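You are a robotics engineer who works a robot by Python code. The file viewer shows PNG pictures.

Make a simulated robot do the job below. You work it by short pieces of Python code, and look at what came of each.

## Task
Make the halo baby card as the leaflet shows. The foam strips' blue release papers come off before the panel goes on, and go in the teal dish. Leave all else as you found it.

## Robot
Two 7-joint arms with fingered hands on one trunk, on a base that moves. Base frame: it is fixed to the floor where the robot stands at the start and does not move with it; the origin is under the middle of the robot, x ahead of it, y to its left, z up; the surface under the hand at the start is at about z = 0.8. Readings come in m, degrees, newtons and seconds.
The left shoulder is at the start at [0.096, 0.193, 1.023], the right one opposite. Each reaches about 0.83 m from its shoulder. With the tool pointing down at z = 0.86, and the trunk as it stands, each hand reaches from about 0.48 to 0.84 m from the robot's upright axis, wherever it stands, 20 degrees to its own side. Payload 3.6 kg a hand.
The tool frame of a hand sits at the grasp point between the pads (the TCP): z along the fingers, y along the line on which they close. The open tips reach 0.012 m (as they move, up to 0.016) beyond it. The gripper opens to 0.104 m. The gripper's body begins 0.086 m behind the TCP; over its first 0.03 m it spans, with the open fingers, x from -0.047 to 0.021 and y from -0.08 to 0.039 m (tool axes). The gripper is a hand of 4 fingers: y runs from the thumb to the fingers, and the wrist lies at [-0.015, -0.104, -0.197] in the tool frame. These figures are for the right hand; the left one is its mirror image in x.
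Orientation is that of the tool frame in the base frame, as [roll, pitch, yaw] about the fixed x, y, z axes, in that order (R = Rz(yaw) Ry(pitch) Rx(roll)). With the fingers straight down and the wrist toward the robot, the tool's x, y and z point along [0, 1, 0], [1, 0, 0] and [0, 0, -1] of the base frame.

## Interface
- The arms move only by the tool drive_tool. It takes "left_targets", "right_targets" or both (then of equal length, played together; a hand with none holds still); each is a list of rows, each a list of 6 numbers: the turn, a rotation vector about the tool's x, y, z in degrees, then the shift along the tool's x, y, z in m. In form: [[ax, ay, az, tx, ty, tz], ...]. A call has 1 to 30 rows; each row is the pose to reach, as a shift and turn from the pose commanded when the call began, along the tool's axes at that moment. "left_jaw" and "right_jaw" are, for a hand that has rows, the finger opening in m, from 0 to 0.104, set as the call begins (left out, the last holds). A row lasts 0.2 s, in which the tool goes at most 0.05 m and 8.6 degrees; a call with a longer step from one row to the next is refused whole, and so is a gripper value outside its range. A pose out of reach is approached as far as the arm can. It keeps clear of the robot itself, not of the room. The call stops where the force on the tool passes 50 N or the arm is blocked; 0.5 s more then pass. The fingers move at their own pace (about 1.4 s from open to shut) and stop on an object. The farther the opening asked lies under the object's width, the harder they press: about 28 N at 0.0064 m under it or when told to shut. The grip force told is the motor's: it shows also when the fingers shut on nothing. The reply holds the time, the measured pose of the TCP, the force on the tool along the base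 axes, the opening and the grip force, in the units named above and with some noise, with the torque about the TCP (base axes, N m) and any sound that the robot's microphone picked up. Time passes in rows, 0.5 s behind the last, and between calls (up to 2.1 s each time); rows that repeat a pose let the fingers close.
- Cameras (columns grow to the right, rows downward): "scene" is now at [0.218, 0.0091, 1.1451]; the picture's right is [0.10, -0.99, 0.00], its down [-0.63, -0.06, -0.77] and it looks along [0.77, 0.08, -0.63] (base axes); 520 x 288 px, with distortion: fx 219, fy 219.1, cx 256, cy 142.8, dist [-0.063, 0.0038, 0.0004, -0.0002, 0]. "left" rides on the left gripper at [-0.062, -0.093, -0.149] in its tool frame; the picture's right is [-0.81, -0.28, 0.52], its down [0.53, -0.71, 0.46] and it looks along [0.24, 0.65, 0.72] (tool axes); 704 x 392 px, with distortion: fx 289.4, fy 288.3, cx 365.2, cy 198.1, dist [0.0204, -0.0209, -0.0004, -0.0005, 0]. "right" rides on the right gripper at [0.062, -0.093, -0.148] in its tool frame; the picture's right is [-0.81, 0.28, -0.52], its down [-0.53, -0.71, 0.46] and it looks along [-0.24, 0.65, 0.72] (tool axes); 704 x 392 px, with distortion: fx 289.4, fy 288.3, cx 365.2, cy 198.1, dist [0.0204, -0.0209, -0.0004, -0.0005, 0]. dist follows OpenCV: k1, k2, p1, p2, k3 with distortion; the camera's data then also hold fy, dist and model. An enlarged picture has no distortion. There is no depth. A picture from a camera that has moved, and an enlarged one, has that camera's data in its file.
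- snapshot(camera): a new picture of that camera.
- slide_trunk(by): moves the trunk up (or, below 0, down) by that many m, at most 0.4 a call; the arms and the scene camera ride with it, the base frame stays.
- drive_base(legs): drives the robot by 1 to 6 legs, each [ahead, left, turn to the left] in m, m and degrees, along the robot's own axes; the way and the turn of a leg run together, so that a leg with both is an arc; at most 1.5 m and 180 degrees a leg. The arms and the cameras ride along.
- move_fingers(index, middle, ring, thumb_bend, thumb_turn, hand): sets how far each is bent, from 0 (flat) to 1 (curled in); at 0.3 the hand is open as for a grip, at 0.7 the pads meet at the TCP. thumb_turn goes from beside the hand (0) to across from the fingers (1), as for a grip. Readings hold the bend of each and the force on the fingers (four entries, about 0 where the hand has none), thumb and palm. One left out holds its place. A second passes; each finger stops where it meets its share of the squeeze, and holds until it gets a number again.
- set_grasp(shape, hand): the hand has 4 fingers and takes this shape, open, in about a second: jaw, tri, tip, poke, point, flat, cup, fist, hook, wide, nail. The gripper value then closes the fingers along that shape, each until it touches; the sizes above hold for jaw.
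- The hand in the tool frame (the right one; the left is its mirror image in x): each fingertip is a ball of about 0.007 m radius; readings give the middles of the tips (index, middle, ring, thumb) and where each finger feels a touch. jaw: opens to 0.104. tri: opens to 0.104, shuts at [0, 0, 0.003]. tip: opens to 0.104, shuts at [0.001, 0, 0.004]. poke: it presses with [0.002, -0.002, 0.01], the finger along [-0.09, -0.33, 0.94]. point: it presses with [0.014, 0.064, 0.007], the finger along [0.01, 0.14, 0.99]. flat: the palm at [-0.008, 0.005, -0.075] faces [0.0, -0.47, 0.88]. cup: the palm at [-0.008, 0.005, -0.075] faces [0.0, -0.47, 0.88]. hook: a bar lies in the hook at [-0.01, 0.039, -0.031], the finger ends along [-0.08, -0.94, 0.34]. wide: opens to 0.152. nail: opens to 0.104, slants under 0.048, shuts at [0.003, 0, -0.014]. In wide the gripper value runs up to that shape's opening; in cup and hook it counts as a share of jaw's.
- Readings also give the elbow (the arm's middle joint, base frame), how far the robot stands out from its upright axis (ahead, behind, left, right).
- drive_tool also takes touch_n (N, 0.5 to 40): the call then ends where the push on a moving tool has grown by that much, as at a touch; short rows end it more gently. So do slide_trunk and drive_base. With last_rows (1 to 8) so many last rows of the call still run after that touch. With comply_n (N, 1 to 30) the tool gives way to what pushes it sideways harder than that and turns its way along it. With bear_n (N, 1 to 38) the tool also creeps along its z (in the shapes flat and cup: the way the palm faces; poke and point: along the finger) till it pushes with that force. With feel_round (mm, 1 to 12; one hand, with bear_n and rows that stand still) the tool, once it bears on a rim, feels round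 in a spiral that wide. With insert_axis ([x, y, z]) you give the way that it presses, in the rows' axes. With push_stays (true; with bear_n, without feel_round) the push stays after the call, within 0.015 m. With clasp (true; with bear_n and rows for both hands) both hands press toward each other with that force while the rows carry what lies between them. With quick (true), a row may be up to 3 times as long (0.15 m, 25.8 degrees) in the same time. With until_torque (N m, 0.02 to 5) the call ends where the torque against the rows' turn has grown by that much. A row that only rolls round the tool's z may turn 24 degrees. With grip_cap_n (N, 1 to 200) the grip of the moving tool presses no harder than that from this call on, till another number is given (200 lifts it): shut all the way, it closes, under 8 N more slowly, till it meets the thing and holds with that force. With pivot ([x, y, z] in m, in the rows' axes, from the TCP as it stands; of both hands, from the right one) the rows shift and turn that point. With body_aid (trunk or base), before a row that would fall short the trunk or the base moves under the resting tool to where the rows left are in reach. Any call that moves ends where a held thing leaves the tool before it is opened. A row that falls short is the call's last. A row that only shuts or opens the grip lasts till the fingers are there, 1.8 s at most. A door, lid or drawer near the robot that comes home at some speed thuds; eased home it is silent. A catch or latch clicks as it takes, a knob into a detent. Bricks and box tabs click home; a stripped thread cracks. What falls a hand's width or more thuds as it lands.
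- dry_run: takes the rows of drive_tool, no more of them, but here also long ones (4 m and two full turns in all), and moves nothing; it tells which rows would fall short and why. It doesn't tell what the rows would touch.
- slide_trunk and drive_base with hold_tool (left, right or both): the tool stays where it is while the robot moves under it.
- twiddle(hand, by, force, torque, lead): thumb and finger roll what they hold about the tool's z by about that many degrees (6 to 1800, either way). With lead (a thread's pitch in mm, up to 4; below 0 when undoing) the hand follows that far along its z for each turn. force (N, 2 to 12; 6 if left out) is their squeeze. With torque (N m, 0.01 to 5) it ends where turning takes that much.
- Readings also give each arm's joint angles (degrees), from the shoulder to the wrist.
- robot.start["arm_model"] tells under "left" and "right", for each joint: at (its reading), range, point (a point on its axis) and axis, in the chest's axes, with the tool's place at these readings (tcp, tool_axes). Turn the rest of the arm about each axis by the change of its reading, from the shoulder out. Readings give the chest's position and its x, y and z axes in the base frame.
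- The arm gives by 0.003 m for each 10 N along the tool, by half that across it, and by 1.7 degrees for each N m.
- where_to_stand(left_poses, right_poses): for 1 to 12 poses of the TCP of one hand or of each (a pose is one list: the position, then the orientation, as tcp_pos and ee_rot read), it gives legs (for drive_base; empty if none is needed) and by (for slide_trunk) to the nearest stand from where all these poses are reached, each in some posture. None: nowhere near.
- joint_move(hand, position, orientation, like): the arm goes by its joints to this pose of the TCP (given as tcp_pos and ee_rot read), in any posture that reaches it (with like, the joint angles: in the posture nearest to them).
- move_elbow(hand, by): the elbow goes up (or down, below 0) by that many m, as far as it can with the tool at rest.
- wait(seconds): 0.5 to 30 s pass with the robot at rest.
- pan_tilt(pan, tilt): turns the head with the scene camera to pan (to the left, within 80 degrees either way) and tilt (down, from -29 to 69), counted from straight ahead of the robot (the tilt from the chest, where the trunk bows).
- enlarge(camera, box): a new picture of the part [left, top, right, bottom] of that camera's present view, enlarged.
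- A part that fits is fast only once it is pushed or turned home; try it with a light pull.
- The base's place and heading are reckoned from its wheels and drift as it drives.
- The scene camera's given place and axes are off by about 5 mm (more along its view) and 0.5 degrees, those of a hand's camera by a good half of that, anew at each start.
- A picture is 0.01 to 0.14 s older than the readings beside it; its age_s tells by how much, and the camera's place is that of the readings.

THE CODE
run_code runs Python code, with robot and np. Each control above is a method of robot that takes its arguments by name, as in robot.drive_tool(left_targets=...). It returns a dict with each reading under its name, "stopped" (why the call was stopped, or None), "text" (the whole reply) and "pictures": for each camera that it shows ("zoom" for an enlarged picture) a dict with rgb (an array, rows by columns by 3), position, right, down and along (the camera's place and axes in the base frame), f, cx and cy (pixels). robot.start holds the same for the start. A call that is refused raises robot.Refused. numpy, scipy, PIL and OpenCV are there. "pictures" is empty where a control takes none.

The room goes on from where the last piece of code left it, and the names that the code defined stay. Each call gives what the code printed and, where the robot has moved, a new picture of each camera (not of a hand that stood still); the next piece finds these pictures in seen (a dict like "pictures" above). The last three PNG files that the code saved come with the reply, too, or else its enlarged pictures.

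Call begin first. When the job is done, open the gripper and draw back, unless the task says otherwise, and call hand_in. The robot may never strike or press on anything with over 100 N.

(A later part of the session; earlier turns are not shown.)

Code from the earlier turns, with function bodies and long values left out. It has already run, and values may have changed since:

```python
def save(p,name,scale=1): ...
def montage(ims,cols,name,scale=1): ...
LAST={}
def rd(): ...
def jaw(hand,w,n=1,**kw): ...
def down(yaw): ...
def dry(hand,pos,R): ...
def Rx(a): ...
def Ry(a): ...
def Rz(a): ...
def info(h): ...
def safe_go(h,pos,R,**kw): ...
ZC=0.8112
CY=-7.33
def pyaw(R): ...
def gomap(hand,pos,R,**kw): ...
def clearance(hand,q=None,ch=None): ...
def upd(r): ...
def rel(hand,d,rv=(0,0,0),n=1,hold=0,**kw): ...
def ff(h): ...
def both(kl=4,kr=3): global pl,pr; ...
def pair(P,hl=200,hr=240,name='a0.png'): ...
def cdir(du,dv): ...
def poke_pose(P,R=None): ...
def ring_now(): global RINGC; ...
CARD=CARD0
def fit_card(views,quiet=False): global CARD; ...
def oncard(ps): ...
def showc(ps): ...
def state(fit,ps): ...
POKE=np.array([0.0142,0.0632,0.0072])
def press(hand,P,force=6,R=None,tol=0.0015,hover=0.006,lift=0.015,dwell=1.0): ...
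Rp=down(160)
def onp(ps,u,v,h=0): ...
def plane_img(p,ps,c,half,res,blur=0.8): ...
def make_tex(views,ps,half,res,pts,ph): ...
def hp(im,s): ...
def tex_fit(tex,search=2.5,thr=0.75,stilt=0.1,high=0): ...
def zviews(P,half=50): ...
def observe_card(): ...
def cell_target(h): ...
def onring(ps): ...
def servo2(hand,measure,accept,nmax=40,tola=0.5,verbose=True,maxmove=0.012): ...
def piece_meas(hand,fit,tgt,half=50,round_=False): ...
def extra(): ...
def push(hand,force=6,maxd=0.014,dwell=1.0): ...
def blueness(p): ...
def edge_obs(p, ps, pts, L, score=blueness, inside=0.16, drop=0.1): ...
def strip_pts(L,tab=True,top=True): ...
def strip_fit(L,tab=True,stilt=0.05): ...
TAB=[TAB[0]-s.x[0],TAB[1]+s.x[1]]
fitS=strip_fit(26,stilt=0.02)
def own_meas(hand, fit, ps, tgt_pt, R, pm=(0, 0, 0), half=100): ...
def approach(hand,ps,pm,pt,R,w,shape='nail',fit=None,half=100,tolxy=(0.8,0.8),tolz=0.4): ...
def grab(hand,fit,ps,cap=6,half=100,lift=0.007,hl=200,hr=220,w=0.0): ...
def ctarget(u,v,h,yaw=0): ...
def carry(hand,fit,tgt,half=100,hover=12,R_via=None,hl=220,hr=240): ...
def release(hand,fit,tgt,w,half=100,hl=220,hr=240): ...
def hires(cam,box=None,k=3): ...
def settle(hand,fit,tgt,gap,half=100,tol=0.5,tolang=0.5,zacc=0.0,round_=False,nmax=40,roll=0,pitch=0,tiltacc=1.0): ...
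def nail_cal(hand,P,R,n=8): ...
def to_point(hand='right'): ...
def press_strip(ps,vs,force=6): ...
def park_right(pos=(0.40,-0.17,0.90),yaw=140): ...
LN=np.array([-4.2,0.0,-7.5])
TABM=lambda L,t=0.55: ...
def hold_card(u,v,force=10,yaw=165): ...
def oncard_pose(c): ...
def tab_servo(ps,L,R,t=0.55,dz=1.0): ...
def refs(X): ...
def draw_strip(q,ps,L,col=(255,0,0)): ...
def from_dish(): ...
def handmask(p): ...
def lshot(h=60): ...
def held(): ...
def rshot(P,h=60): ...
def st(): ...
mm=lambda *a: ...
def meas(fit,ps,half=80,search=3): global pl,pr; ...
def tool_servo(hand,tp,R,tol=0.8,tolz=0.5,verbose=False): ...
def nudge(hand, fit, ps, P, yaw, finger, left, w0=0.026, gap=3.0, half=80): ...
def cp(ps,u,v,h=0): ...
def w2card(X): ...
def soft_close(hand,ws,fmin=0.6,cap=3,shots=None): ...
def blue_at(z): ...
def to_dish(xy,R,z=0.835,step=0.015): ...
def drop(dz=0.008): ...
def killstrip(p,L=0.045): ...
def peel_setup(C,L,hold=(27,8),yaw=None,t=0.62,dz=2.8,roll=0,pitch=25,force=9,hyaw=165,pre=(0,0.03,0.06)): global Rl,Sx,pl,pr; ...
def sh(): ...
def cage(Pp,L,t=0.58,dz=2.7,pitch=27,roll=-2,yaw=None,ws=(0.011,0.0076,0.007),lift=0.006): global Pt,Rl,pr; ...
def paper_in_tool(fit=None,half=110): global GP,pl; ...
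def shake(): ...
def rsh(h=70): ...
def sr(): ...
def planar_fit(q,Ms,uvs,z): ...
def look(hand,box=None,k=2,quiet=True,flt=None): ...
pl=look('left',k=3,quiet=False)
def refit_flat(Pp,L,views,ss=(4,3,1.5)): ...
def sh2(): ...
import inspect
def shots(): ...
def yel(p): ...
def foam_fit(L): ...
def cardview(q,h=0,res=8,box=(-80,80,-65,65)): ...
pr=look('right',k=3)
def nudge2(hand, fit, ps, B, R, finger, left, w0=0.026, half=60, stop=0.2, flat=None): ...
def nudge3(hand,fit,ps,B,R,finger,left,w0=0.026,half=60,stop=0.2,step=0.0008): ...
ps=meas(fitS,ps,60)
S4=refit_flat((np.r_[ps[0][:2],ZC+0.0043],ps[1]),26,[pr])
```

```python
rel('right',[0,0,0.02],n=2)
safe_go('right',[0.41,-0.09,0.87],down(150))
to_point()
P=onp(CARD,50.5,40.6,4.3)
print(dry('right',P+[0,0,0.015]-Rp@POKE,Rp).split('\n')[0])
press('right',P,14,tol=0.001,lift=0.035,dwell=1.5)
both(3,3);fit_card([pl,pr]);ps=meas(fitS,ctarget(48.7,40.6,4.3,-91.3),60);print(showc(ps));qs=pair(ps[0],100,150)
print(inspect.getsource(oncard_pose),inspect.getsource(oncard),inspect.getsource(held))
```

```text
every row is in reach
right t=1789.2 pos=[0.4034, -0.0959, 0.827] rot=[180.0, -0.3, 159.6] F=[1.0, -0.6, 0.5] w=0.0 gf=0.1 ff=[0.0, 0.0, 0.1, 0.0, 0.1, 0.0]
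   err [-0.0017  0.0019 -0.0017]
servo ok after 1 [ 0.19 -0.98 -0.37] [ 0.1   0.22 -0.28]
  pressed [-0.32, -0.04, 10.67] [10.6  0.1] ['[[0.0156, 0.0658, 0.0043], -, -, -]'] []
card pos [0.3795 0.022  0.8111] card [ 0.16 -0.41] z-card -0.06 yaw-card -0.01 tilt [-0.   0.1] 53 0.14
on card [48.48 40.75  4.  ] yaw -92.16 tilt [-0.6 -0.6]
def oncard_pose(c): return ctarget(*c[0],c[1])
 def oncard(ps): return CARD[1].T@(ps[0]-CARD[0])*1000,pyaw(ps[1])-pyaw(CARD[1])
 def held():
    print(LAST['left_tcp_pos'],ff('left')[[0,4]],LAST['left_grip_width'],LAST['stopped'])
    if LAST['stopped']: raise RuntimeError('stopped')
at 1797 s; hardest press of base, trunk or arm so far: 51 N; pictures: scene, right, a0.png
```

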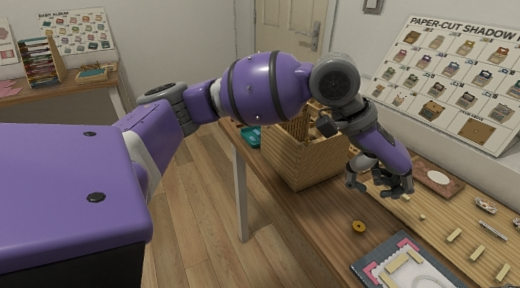

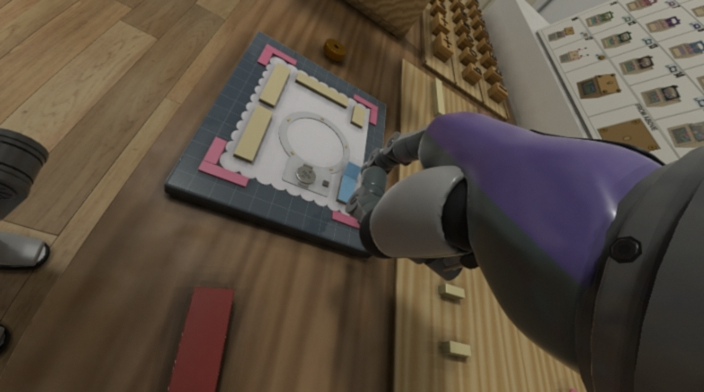

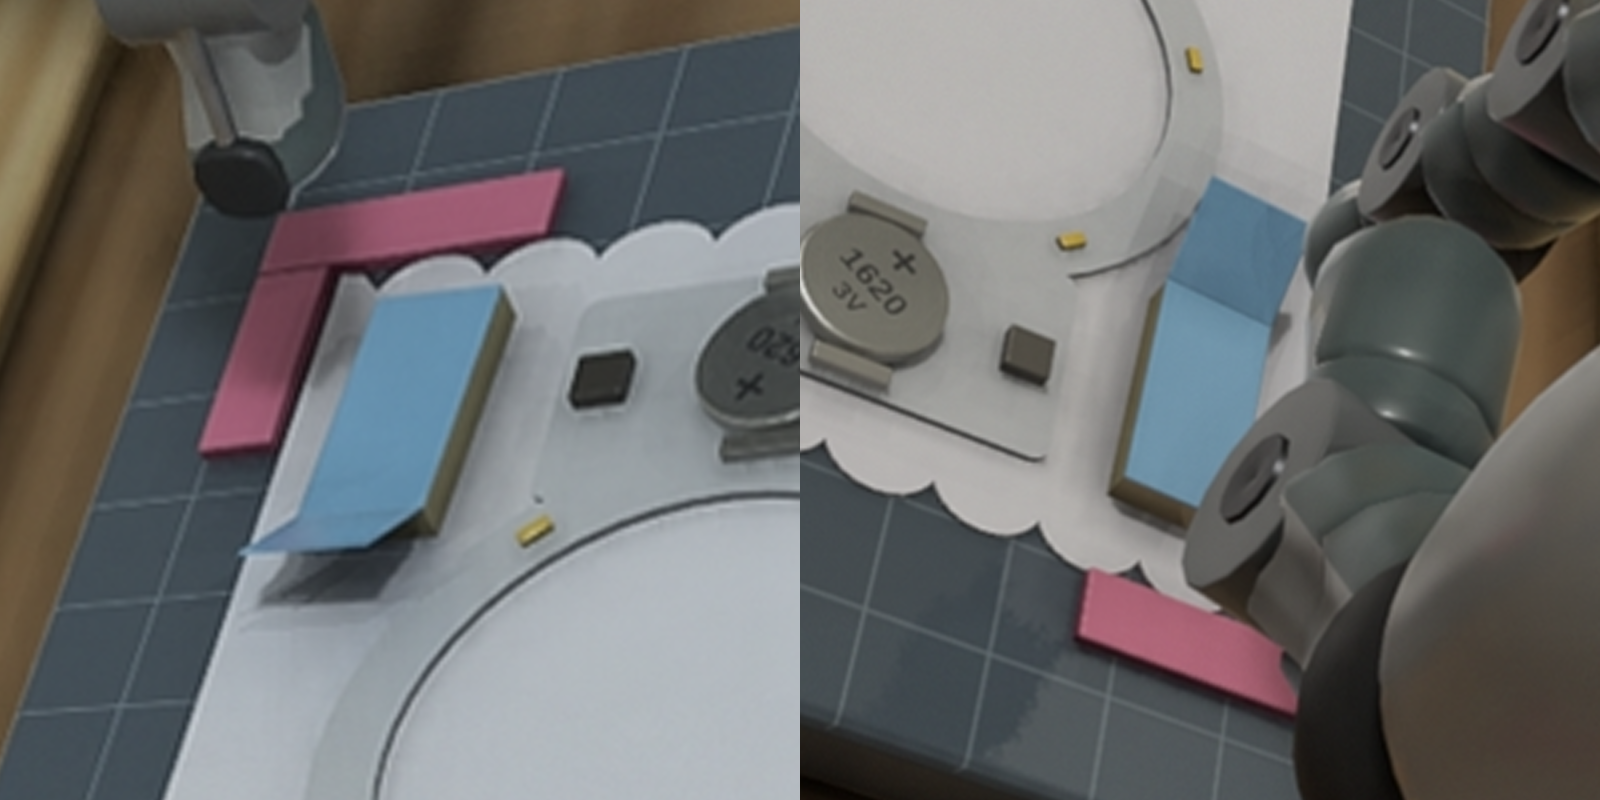

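```python
rel('right',[0,0,0.02],n=2)
upd(robot.set_grasp(shape='nail',hand='right'));rd();jaw('right',0.015,4,grip_cap_n=3)
C4=(np.array([48.6,40.6,4.2]),-91.6);Sx=oncard_pose(C4)
Rr=down(CY+180+C4[1])@Ry(27)@Rx(-1.0);RN=np.array([3.6,-0.8,-4.7])
tpr=onp(Sx,*TABM(26,0.68))-Rr@((RN+[0,0,-2.8])/1000)
print(tpr,dry('right',tpr+[0,0,0.03],Rr).split('\n')[0])
safe_go('right',tpr+[0,-0.02,0.05],Rr);info('right')
upd(robot.set_grasp(shape='point',hand='left'));rd()
Rh=down(35);PL=POKE*[-1,1,1];th=onp(CARD,-6,8,0)-Rh@PL
print(th,dry('left',th+[0,0,0.03],Rh).split('\n')[0])
safe_go('left',th+[0,0,0.035],Rh);print(clearance('left'))
both(3,3);save(pl,'a0.png')
```

```text
[ 0.4177 -0.0116  0.8114] every row is in reach
right [131.2, 45.7, -104.2, 130.2, 41.9, -63.6, 117.6] elbow [0.2394, -0.3957, 1.0814] chest [-0.0161, 0.0001, 1.0714]
[0.3636 0.0868 0.8184] every row is in reach
0.05277925889153641
at 1809 s; hardest press of base, trunk or arm so far: 51 N; pictures: scene, right, left, a0.png
```

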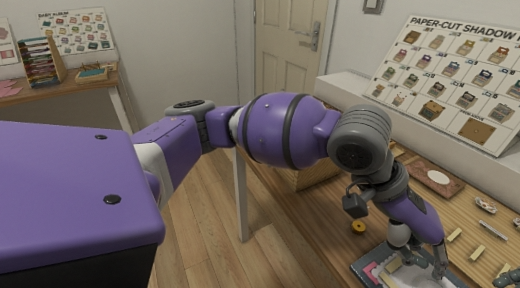

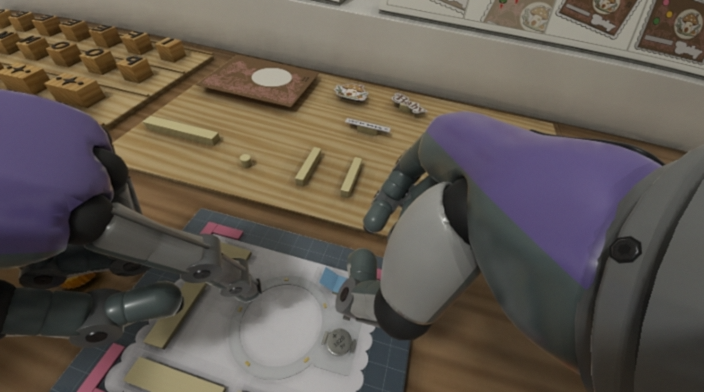

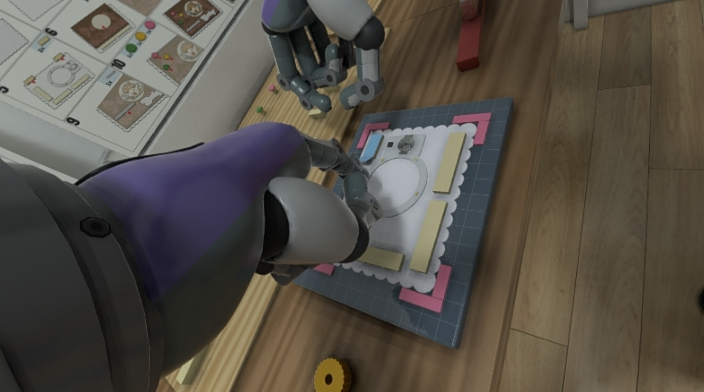

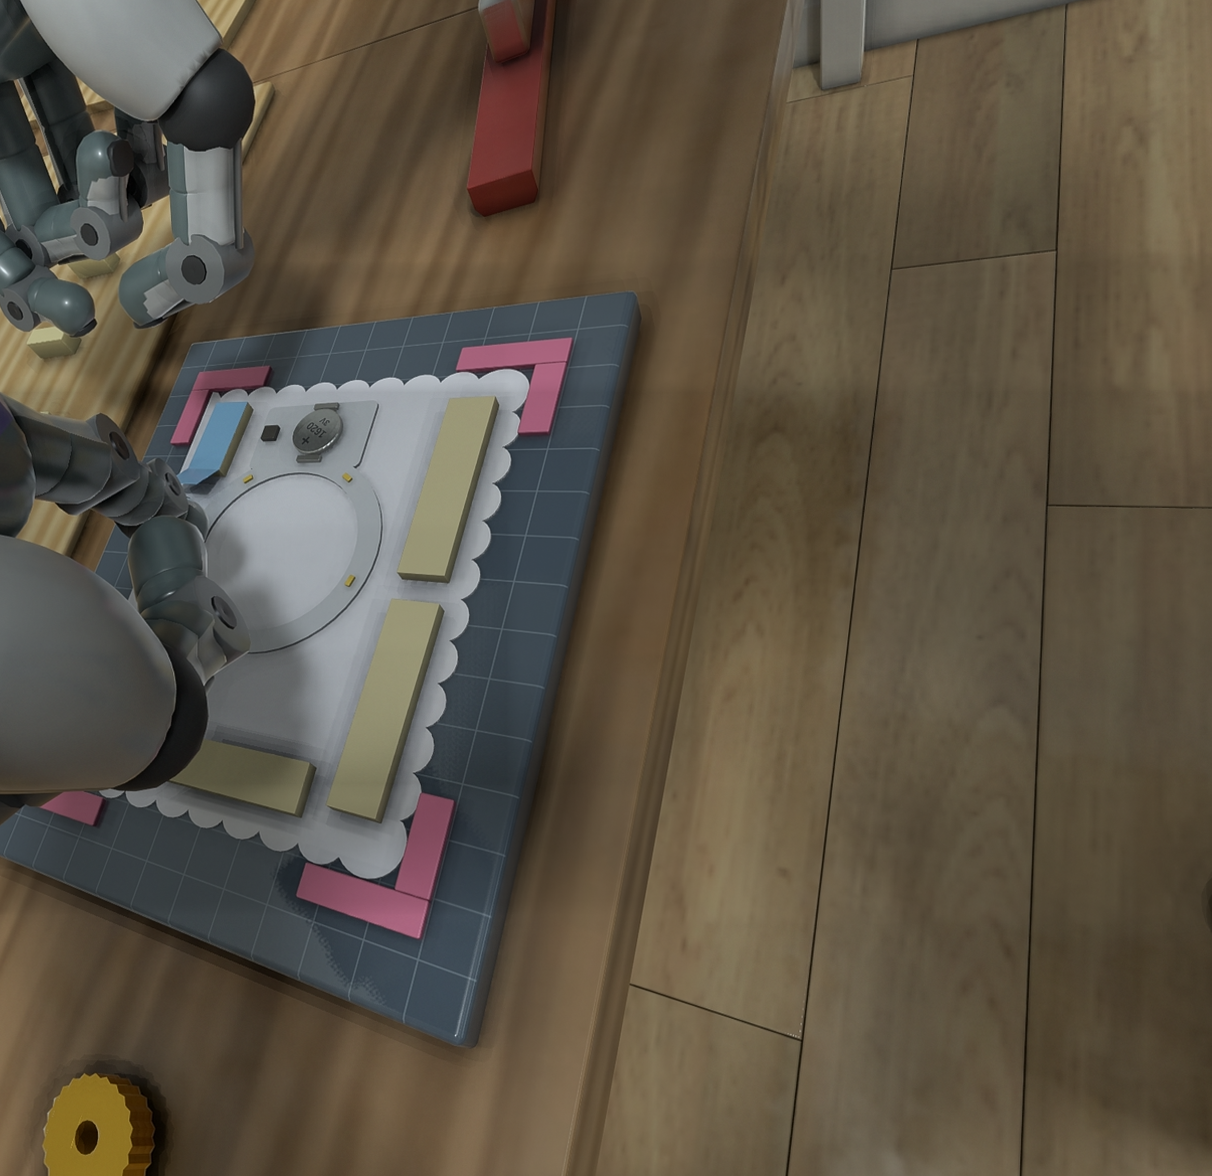

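```python
th=onp(CARD,-6,16,0)-Rh@PL
gomap('left',th+[0,0,0.02],Rh);gomap('left',th+[0,0,0.005],Rh,touch_n=3)
push('left',10,0.014);print(clearance('left'))
gomap('right',tpr+[0,0,0.025],Rr,touch_n=3)
both(3,3);fit_card([pl,pr]);Sx=oncard_pose(C4)
tpr=onp(Sx,*TABM(26,0.68))-Rr@((RN+[0,0,-2.8])/1000)
ok=tool_servo('right',tpr,Rr,tol=0.55,tolz=0.3,verbose=True);sr()
both(3,3);Pt=onp(Sx,*TABM(26,0.5));qs=pair(Pt,110,170)
```

```text
pressed [-1.16, 1.85, 8.13] [7.8 0. ] ['[[-0.0159, 0.0666, 0.004], -, -, -]'] []
0.03071454762773025
card pos [0.3796 0.0218 0.8111] card [ 0.33 -0.33] z-card -0.10 yaw-card -0.04 tilt [-0.   0.1] 22 0.16
   0 [ 0.12 -0.84  1.32] [-0.03  0.38 -0.07] [0. 0.] -0.1
   1 [0.   0.46 0.61] [-0.1   0.38 -0.09] [0. 0.] 0.4
   2 [-0.11 -0.14  0.8 ] [-0.1   0.38 -0.06] [0.1 0. ] -0.8
   3 [-0.02 -0.86  0.25] [-0.1   0.37 -0.07] [0.1 0.1] -0.3
   4 [ 0.34 -0.48 -0.58] [-0.1   0.38 -0.06] [0.1 0. ] 0.0
   5 [-0.18  0.59  0.68] [-0.09  0.38 -0.08] [0. 0.] -0.2
   6 [-0.23  0.46  0.04] [-0.09  0.36 -0.09] [0.  0.1] 0.2
servo ok after 6 [-0.23  0.46  0.04] [-0.09  0.36 -0.09]
1822.8 [0.418, -0.0099, 0.8118] 0.0154 [0.  0.1] [] None []
at 1823 s; hardest press of base, trunk or arm so far: 51 N; pictures: scene, right, left, a0.png
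```

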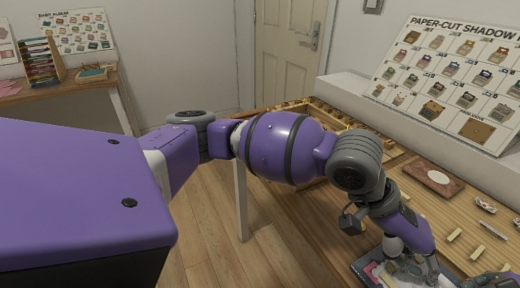

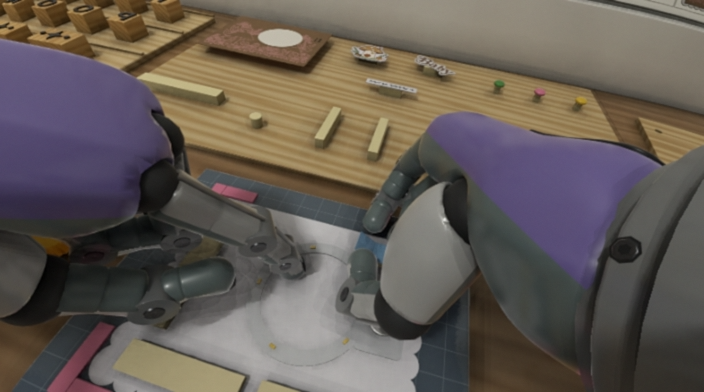

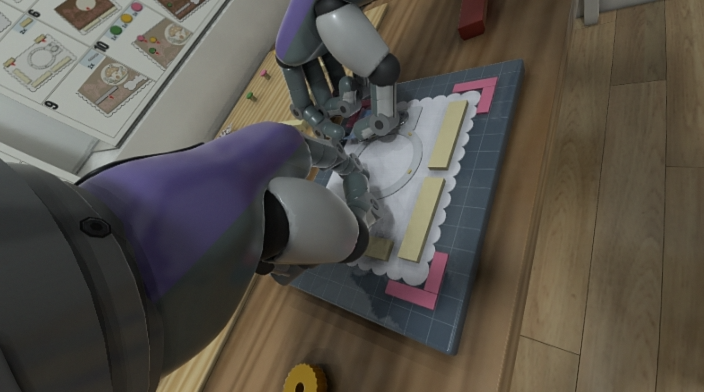

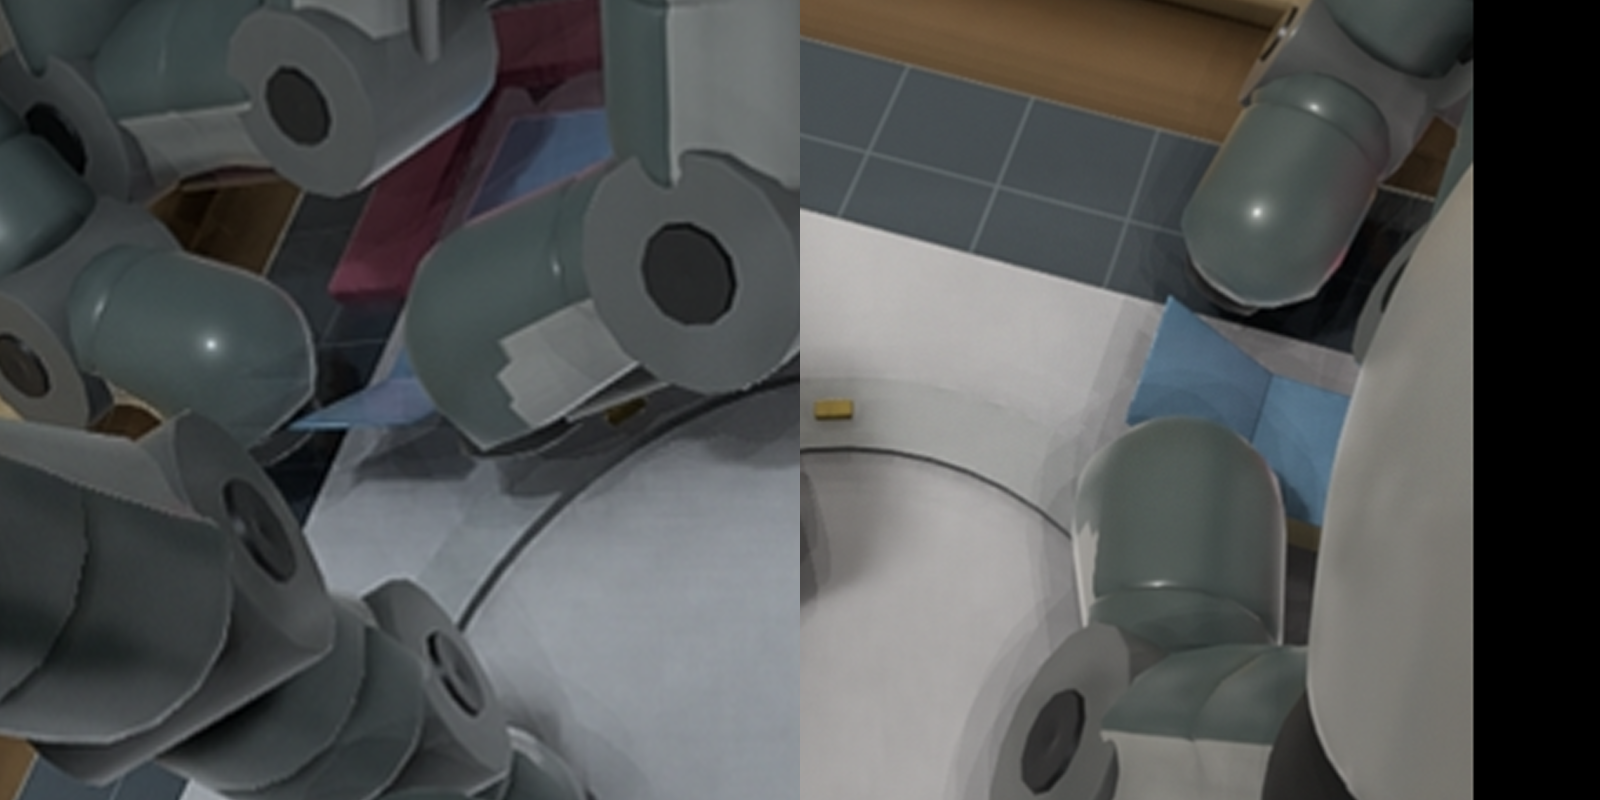

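```python
ims=[]
def shots(): ims.extend(zviews(Pt,40))
w=soft_close('right',[0.011,0.0076,0.0068],fmin=0.4,cap=3,shots=shots);st();montage(ims,2,'a0.png')
```

```text
0.011 0.011 [0.1 0. ] [] None
0.0076 0.0089 [1.3 1.5] [' [[-0.0005, 0.0047, -0.0085], -, -, [0.0025, -0.0071, -0.0089]]'] None
1825.8 [0.3736, 0.0841, 0.8176] 0.0001 [8.8 0. ] [0.1, 0.0, 9.1] [' [[-0.016, 0.065, 0.0047], -, -, -]'] None []
at 1826 s; hardest press of base, trunk or arm so far: 51 N; pictures: scene, right, a0.png
```

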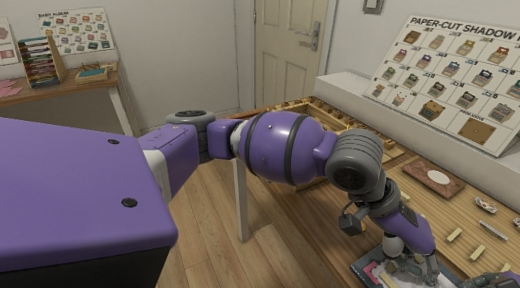

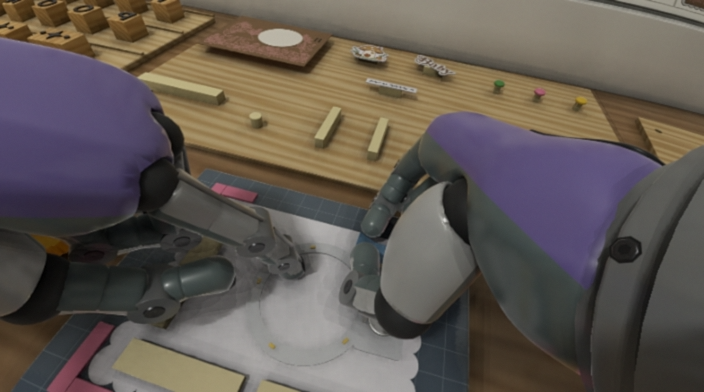

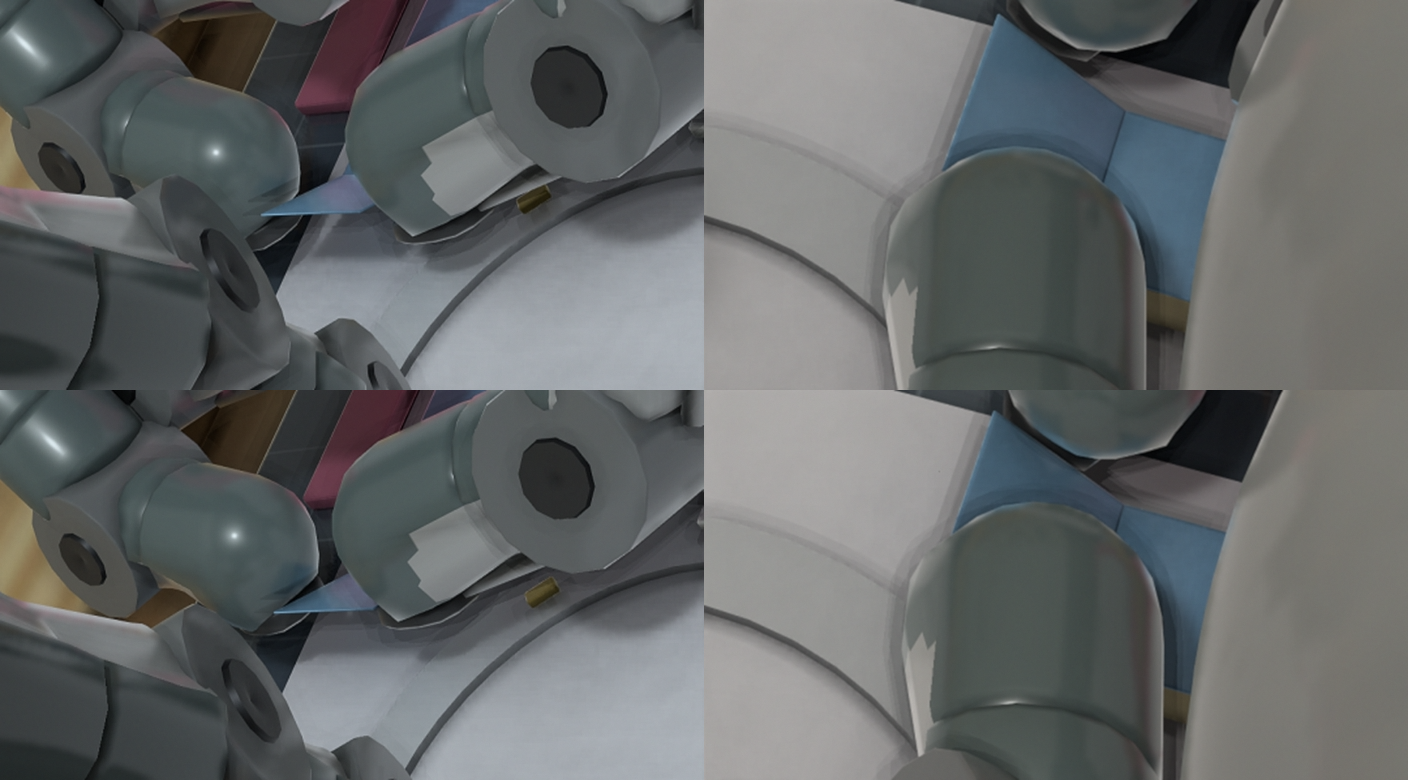

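```python
ims=[]
def shots(): ims.extend(zviews(onp(Sx,0,-6,2),55))
rel('right',[0,0,0.004],n=10,hold=3);sr();print(LAST['right_force'],LAST['left_force']);shots()
upd(robot.wait(seconds=1));sr();shots();montage(ims,2,'a0.png')
```

```text
1828.0 [0.418, -0.0116, 0.8149] 0.0077 [0.  0.1] [] stopped in row 9 (right hand): the held thing left the tool; the commanded pose is now the measured one []
[0.1, -0.6, -0.1] [0.7, -0.7, 3.3]
1829.0 [0.4181, -0.0116, 0.8147] 0.0077 [0.  0.1] [] None []
at 1829 s; hardest press of base, trunk or arm so far: 51 N; pictures: scene, left, a0.png
```

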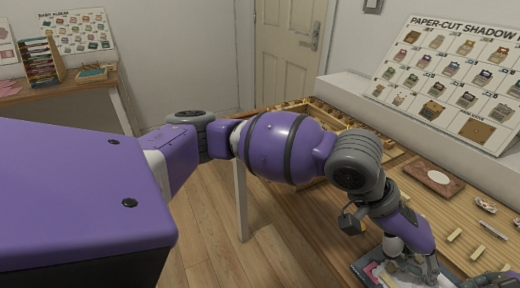

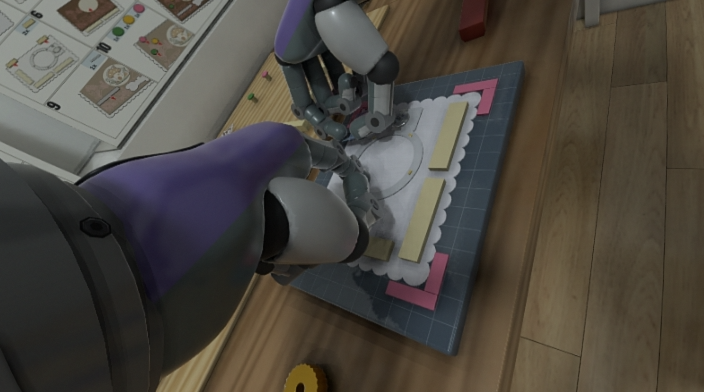

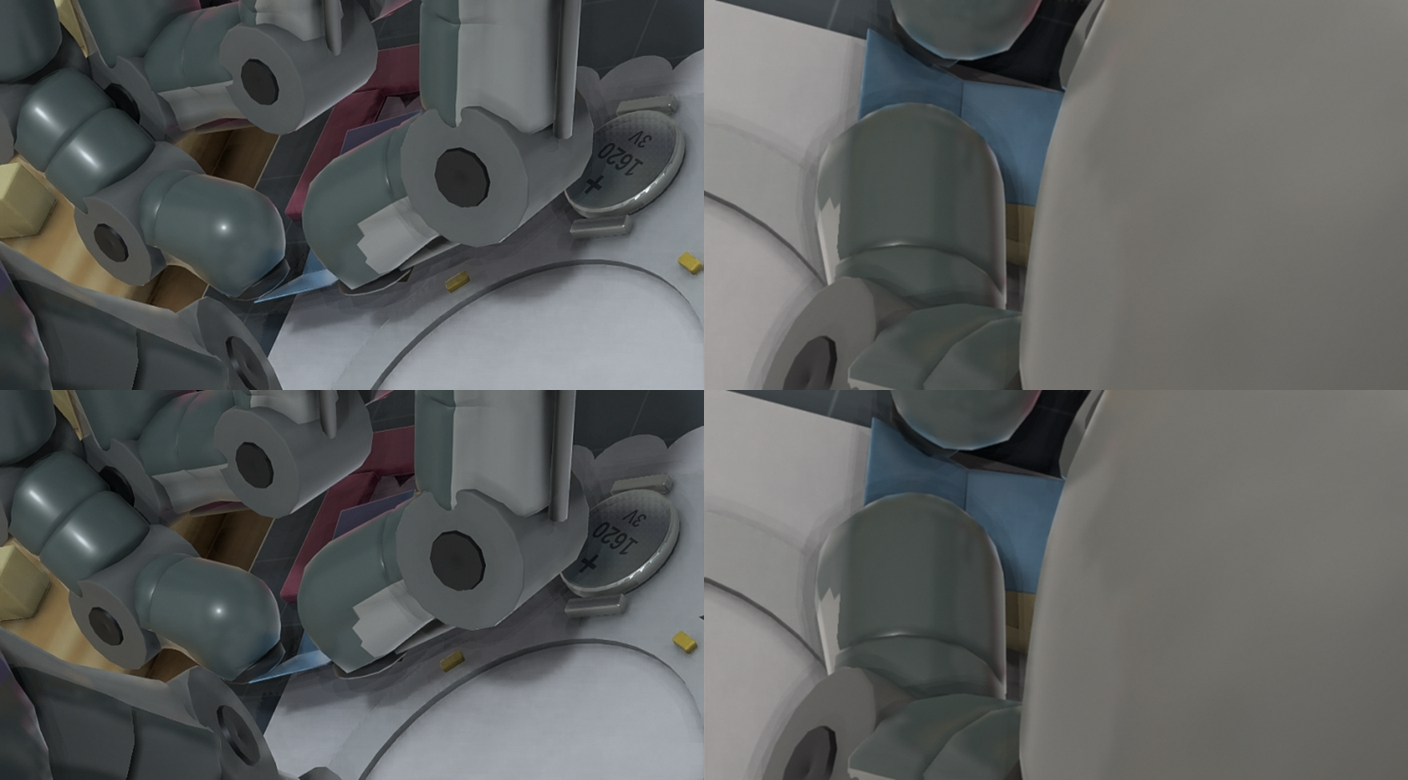

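```python
ims=[]
jaw('right',0.019,6);sr();shots()
rel('right',Rr@np.array([0,0,-0.012]),n=6);rel('right',[0,-0.005,0.03],n=4);sr()
both(3,3);qs=pair(onp(Sx,0,-5,0),130,200);montage(ims,2,'a1.png')
```

```text
1830.7 [0.4182, -0.0117, 0.8147] 0.0191 [0.1 0. ] [] None []
1833.7 [0.4174, -0.0222, 0.8552] 0.0191 [0.1 0.1] [] None []
at 1834 s; hardest press of base, trunk or arm so far: 51 N; pictures: scene, right, a0.png, a1.png
```

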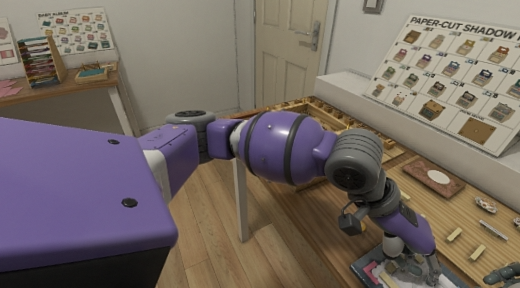

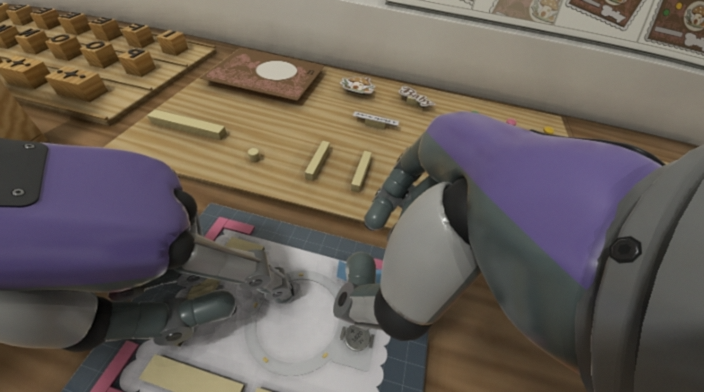

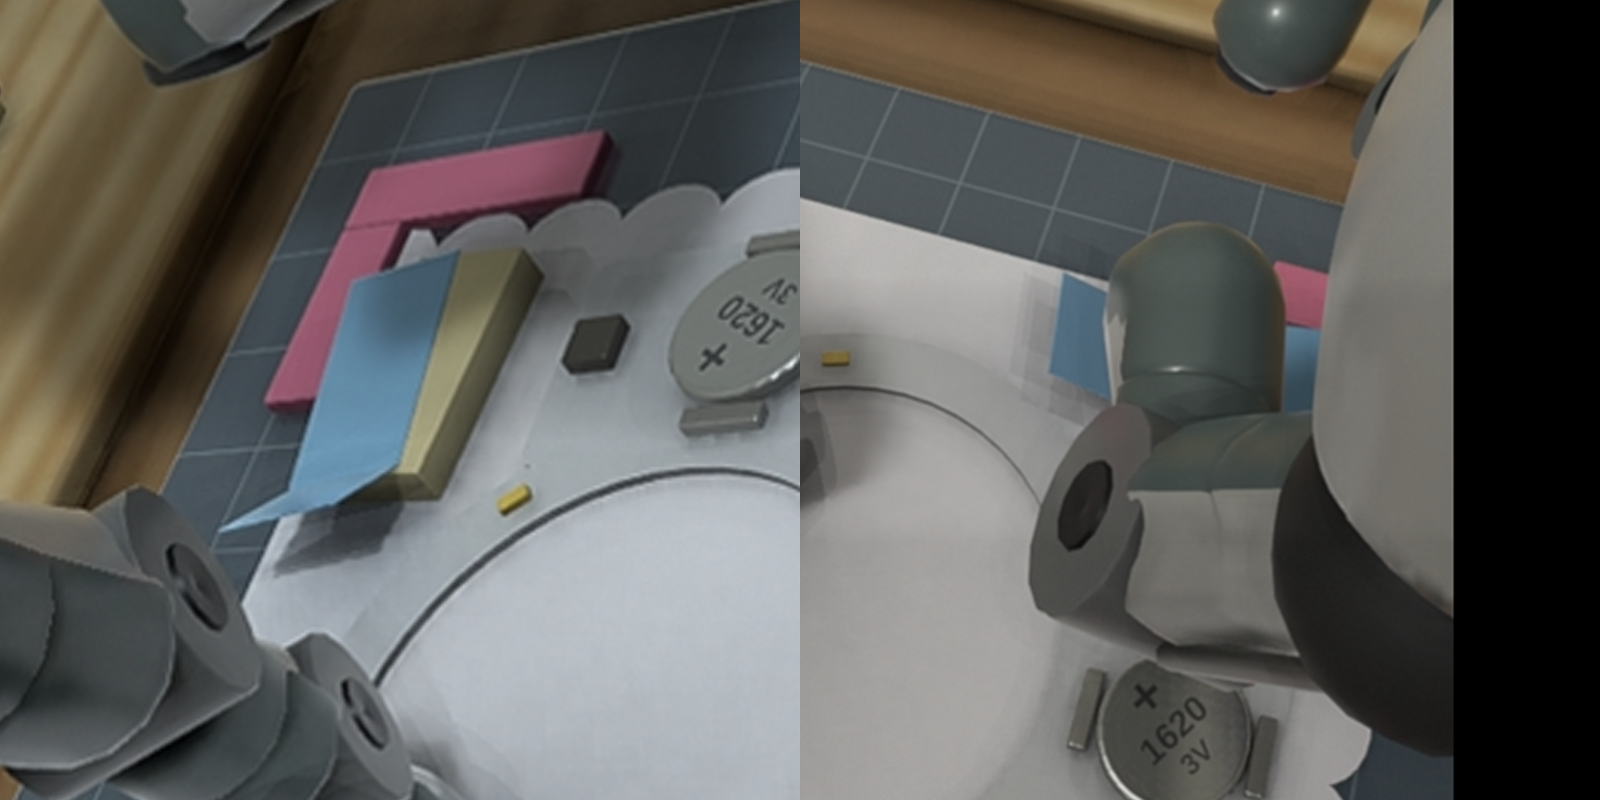

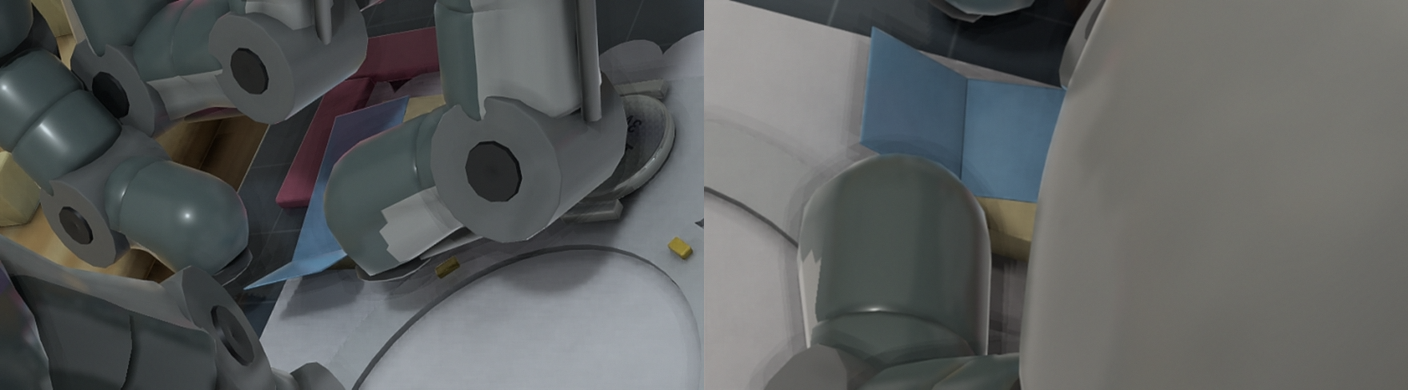

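```python
Mp=[np.array(m_)/1000 for m_ in [(6.35,13,0),(-6.35,13,0),(6.35,-13,0),(-6.35,-13,0),(6.35,-13-TAB[0],TAB[1]),(-6.35,-13-TAB[0],TAB[1])]]
Pp=planar_fit(qs[0],Mp,[(457,253),(353,281),(396,466),(288,492),(321,513),(219,531)],ZC+0.0043);print(showc(Pp))
safe_go('right',[0.42,-0.12,0.90],down(110));safe_go('right',[0.40,-0.27,0.90],down(135))
rel('left',[0,0,0.006],n=6);rel('left',[0,0,0.04],n=4)
upd(robot.set_grasp(shape='nail',hand='left'));rd();jaw('left',0.015,4,grip_cap_n=3)
Rl=down(CY+180+oncard(Pp)[1])@Ry(27)@Rx(-2);tp=onp(Pp,*TABM(26,0.6))-Rl@((LN+[0,0,-2.7])/1000)
print(tp,dry('left',tp+[0,0,0.03],Rl).split('\n')[0])
both(3,3);fit_card([pl,pr]);Pp2=refit_flat(Pp,26,[pl]);qs=pair(Pp[0],130,100)
```

```text
res [[-0.3, -0.4], [0.0, -0.4], [0.2, -0.0], [0.5, -0.3], [-0.7, 0.3], [0.2, 0.8]]
on card [47.65 45.9   4.29] yaw -81.44 tilt [-0.  0.]
right t=1837.2 pos=[0.4009, -0.2726, 0.8984] rot=[179.5, 0.0, 134.8] F=[-0.2, 0.2, 0.5] w=0.0191 gf=0.1 ff=[0.0, 0.0, 0.0, 0.0, 0.0, 0.0]
   err [ 0.0009 -0.0026 -0.0016]
[ 0.4188 -0.0038  0.8121] every row is in reach
card pos [0.3795 0.0223 0.8111] card [-0.23 -0.52] z-card -0.14 yaw-card 0.03 tilt [-0.   0.1] 34 0.22
on card [47.77 45.49  4.38] yaw -79.73 tilt [-0.  0.] 35 0.13540286204486163
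at 1845 s; hardest press of base, trunk or arm so far: 51 N; pictures: scene, right, left, a0.png
```

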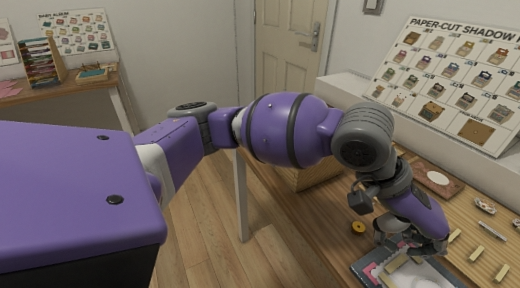

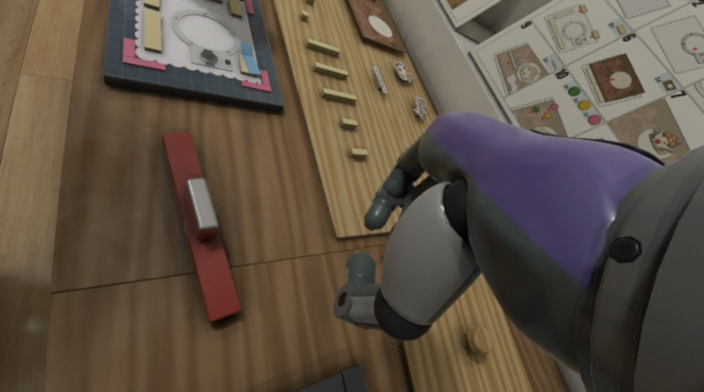

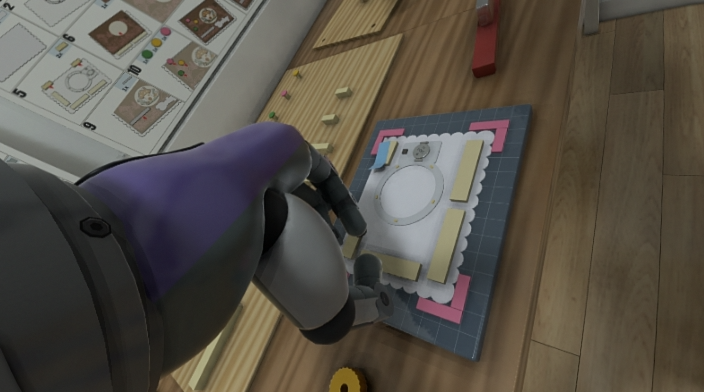

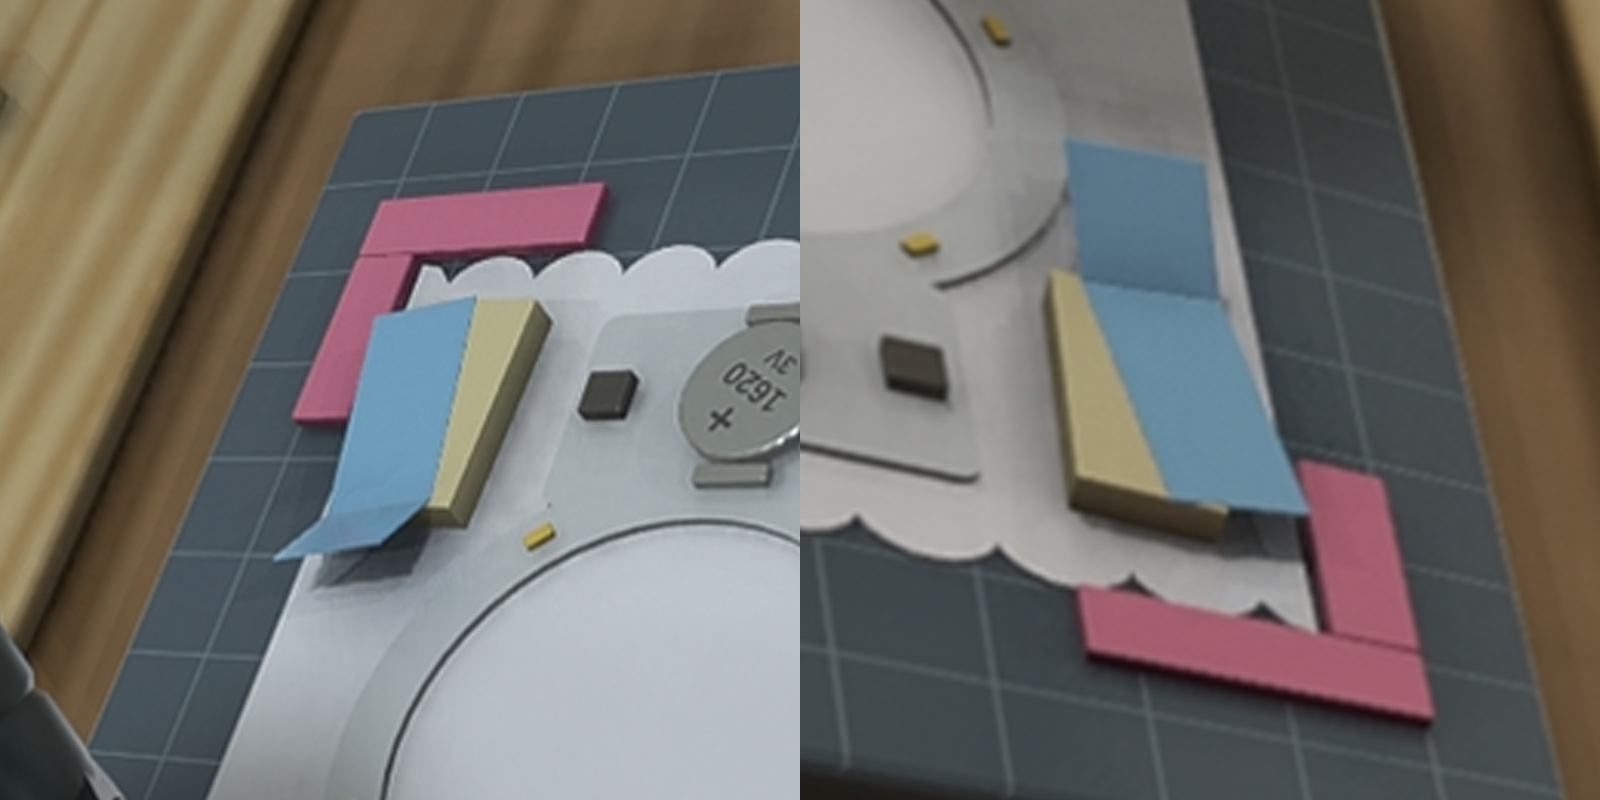

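```python
Pp=refit_flat(Pp2,26,[pl,pr]);Pp=(np.r_[Pp[0][:2],ZC+0.0042],Rz(pyaw(Pp[1])-90));print(showc(Pp))
Rl=down(CY+180+oncard(Pp)[1])@Ry(27)@Rx(-2);tp=onp(Pp,*TABM(26,0.6))-Rl@((LN+[0,0,-2.7])/1000)
safe_go('left',tp+[0,0.01,0.05],Rl)
ims=[];cage(Pp,26,t=0.6,dz=2.7,lift=0.005);montage(ims,2,'a0.png')
```

```text
on card [47.94 45.86  4.05] yaw -80.21 tilt [-0.7 -0.8] 79 0.30220462536072457
on card [47.94 45.86  4.28] yaw -80.21 tilt [-0.  0.]
elbow raised; predicted clearance 0.014 -> 0.084
left t=1849.8 pos=[0.4177, -0.0018, 0.8361] rot=[177.8, -27.3, 92.4] F=[-0.6, 0.4, 0.4] w=0.0155 gf=0.1 ff=[0.0, 0.0, 0.1, 0.1, 0.0, 0.1]
   err [0.0001 0.0026 0.0021]
servo ok after 5 [ 0.19 -0.48  0.02] [-0.37 -0.26 -0.15]
0.011 0.0108 [0. 0.] [] None
0.0076 0.0079 [0. 0.] [] stopped in row 6 (left hand): the held thing left the tool; the commanded pose is now the measured one
0.007 0.0075 [0.1 0.1] [] None
1862.0 [0.4184, -0.0055, 0.8197] 0.0075 [0. 0.] [0.0, 0.8, -0.1] [] None []
at 1862 s; hardest press of base, trunk or arm so far: 51 N; pictures: scene, left, a0.png
```

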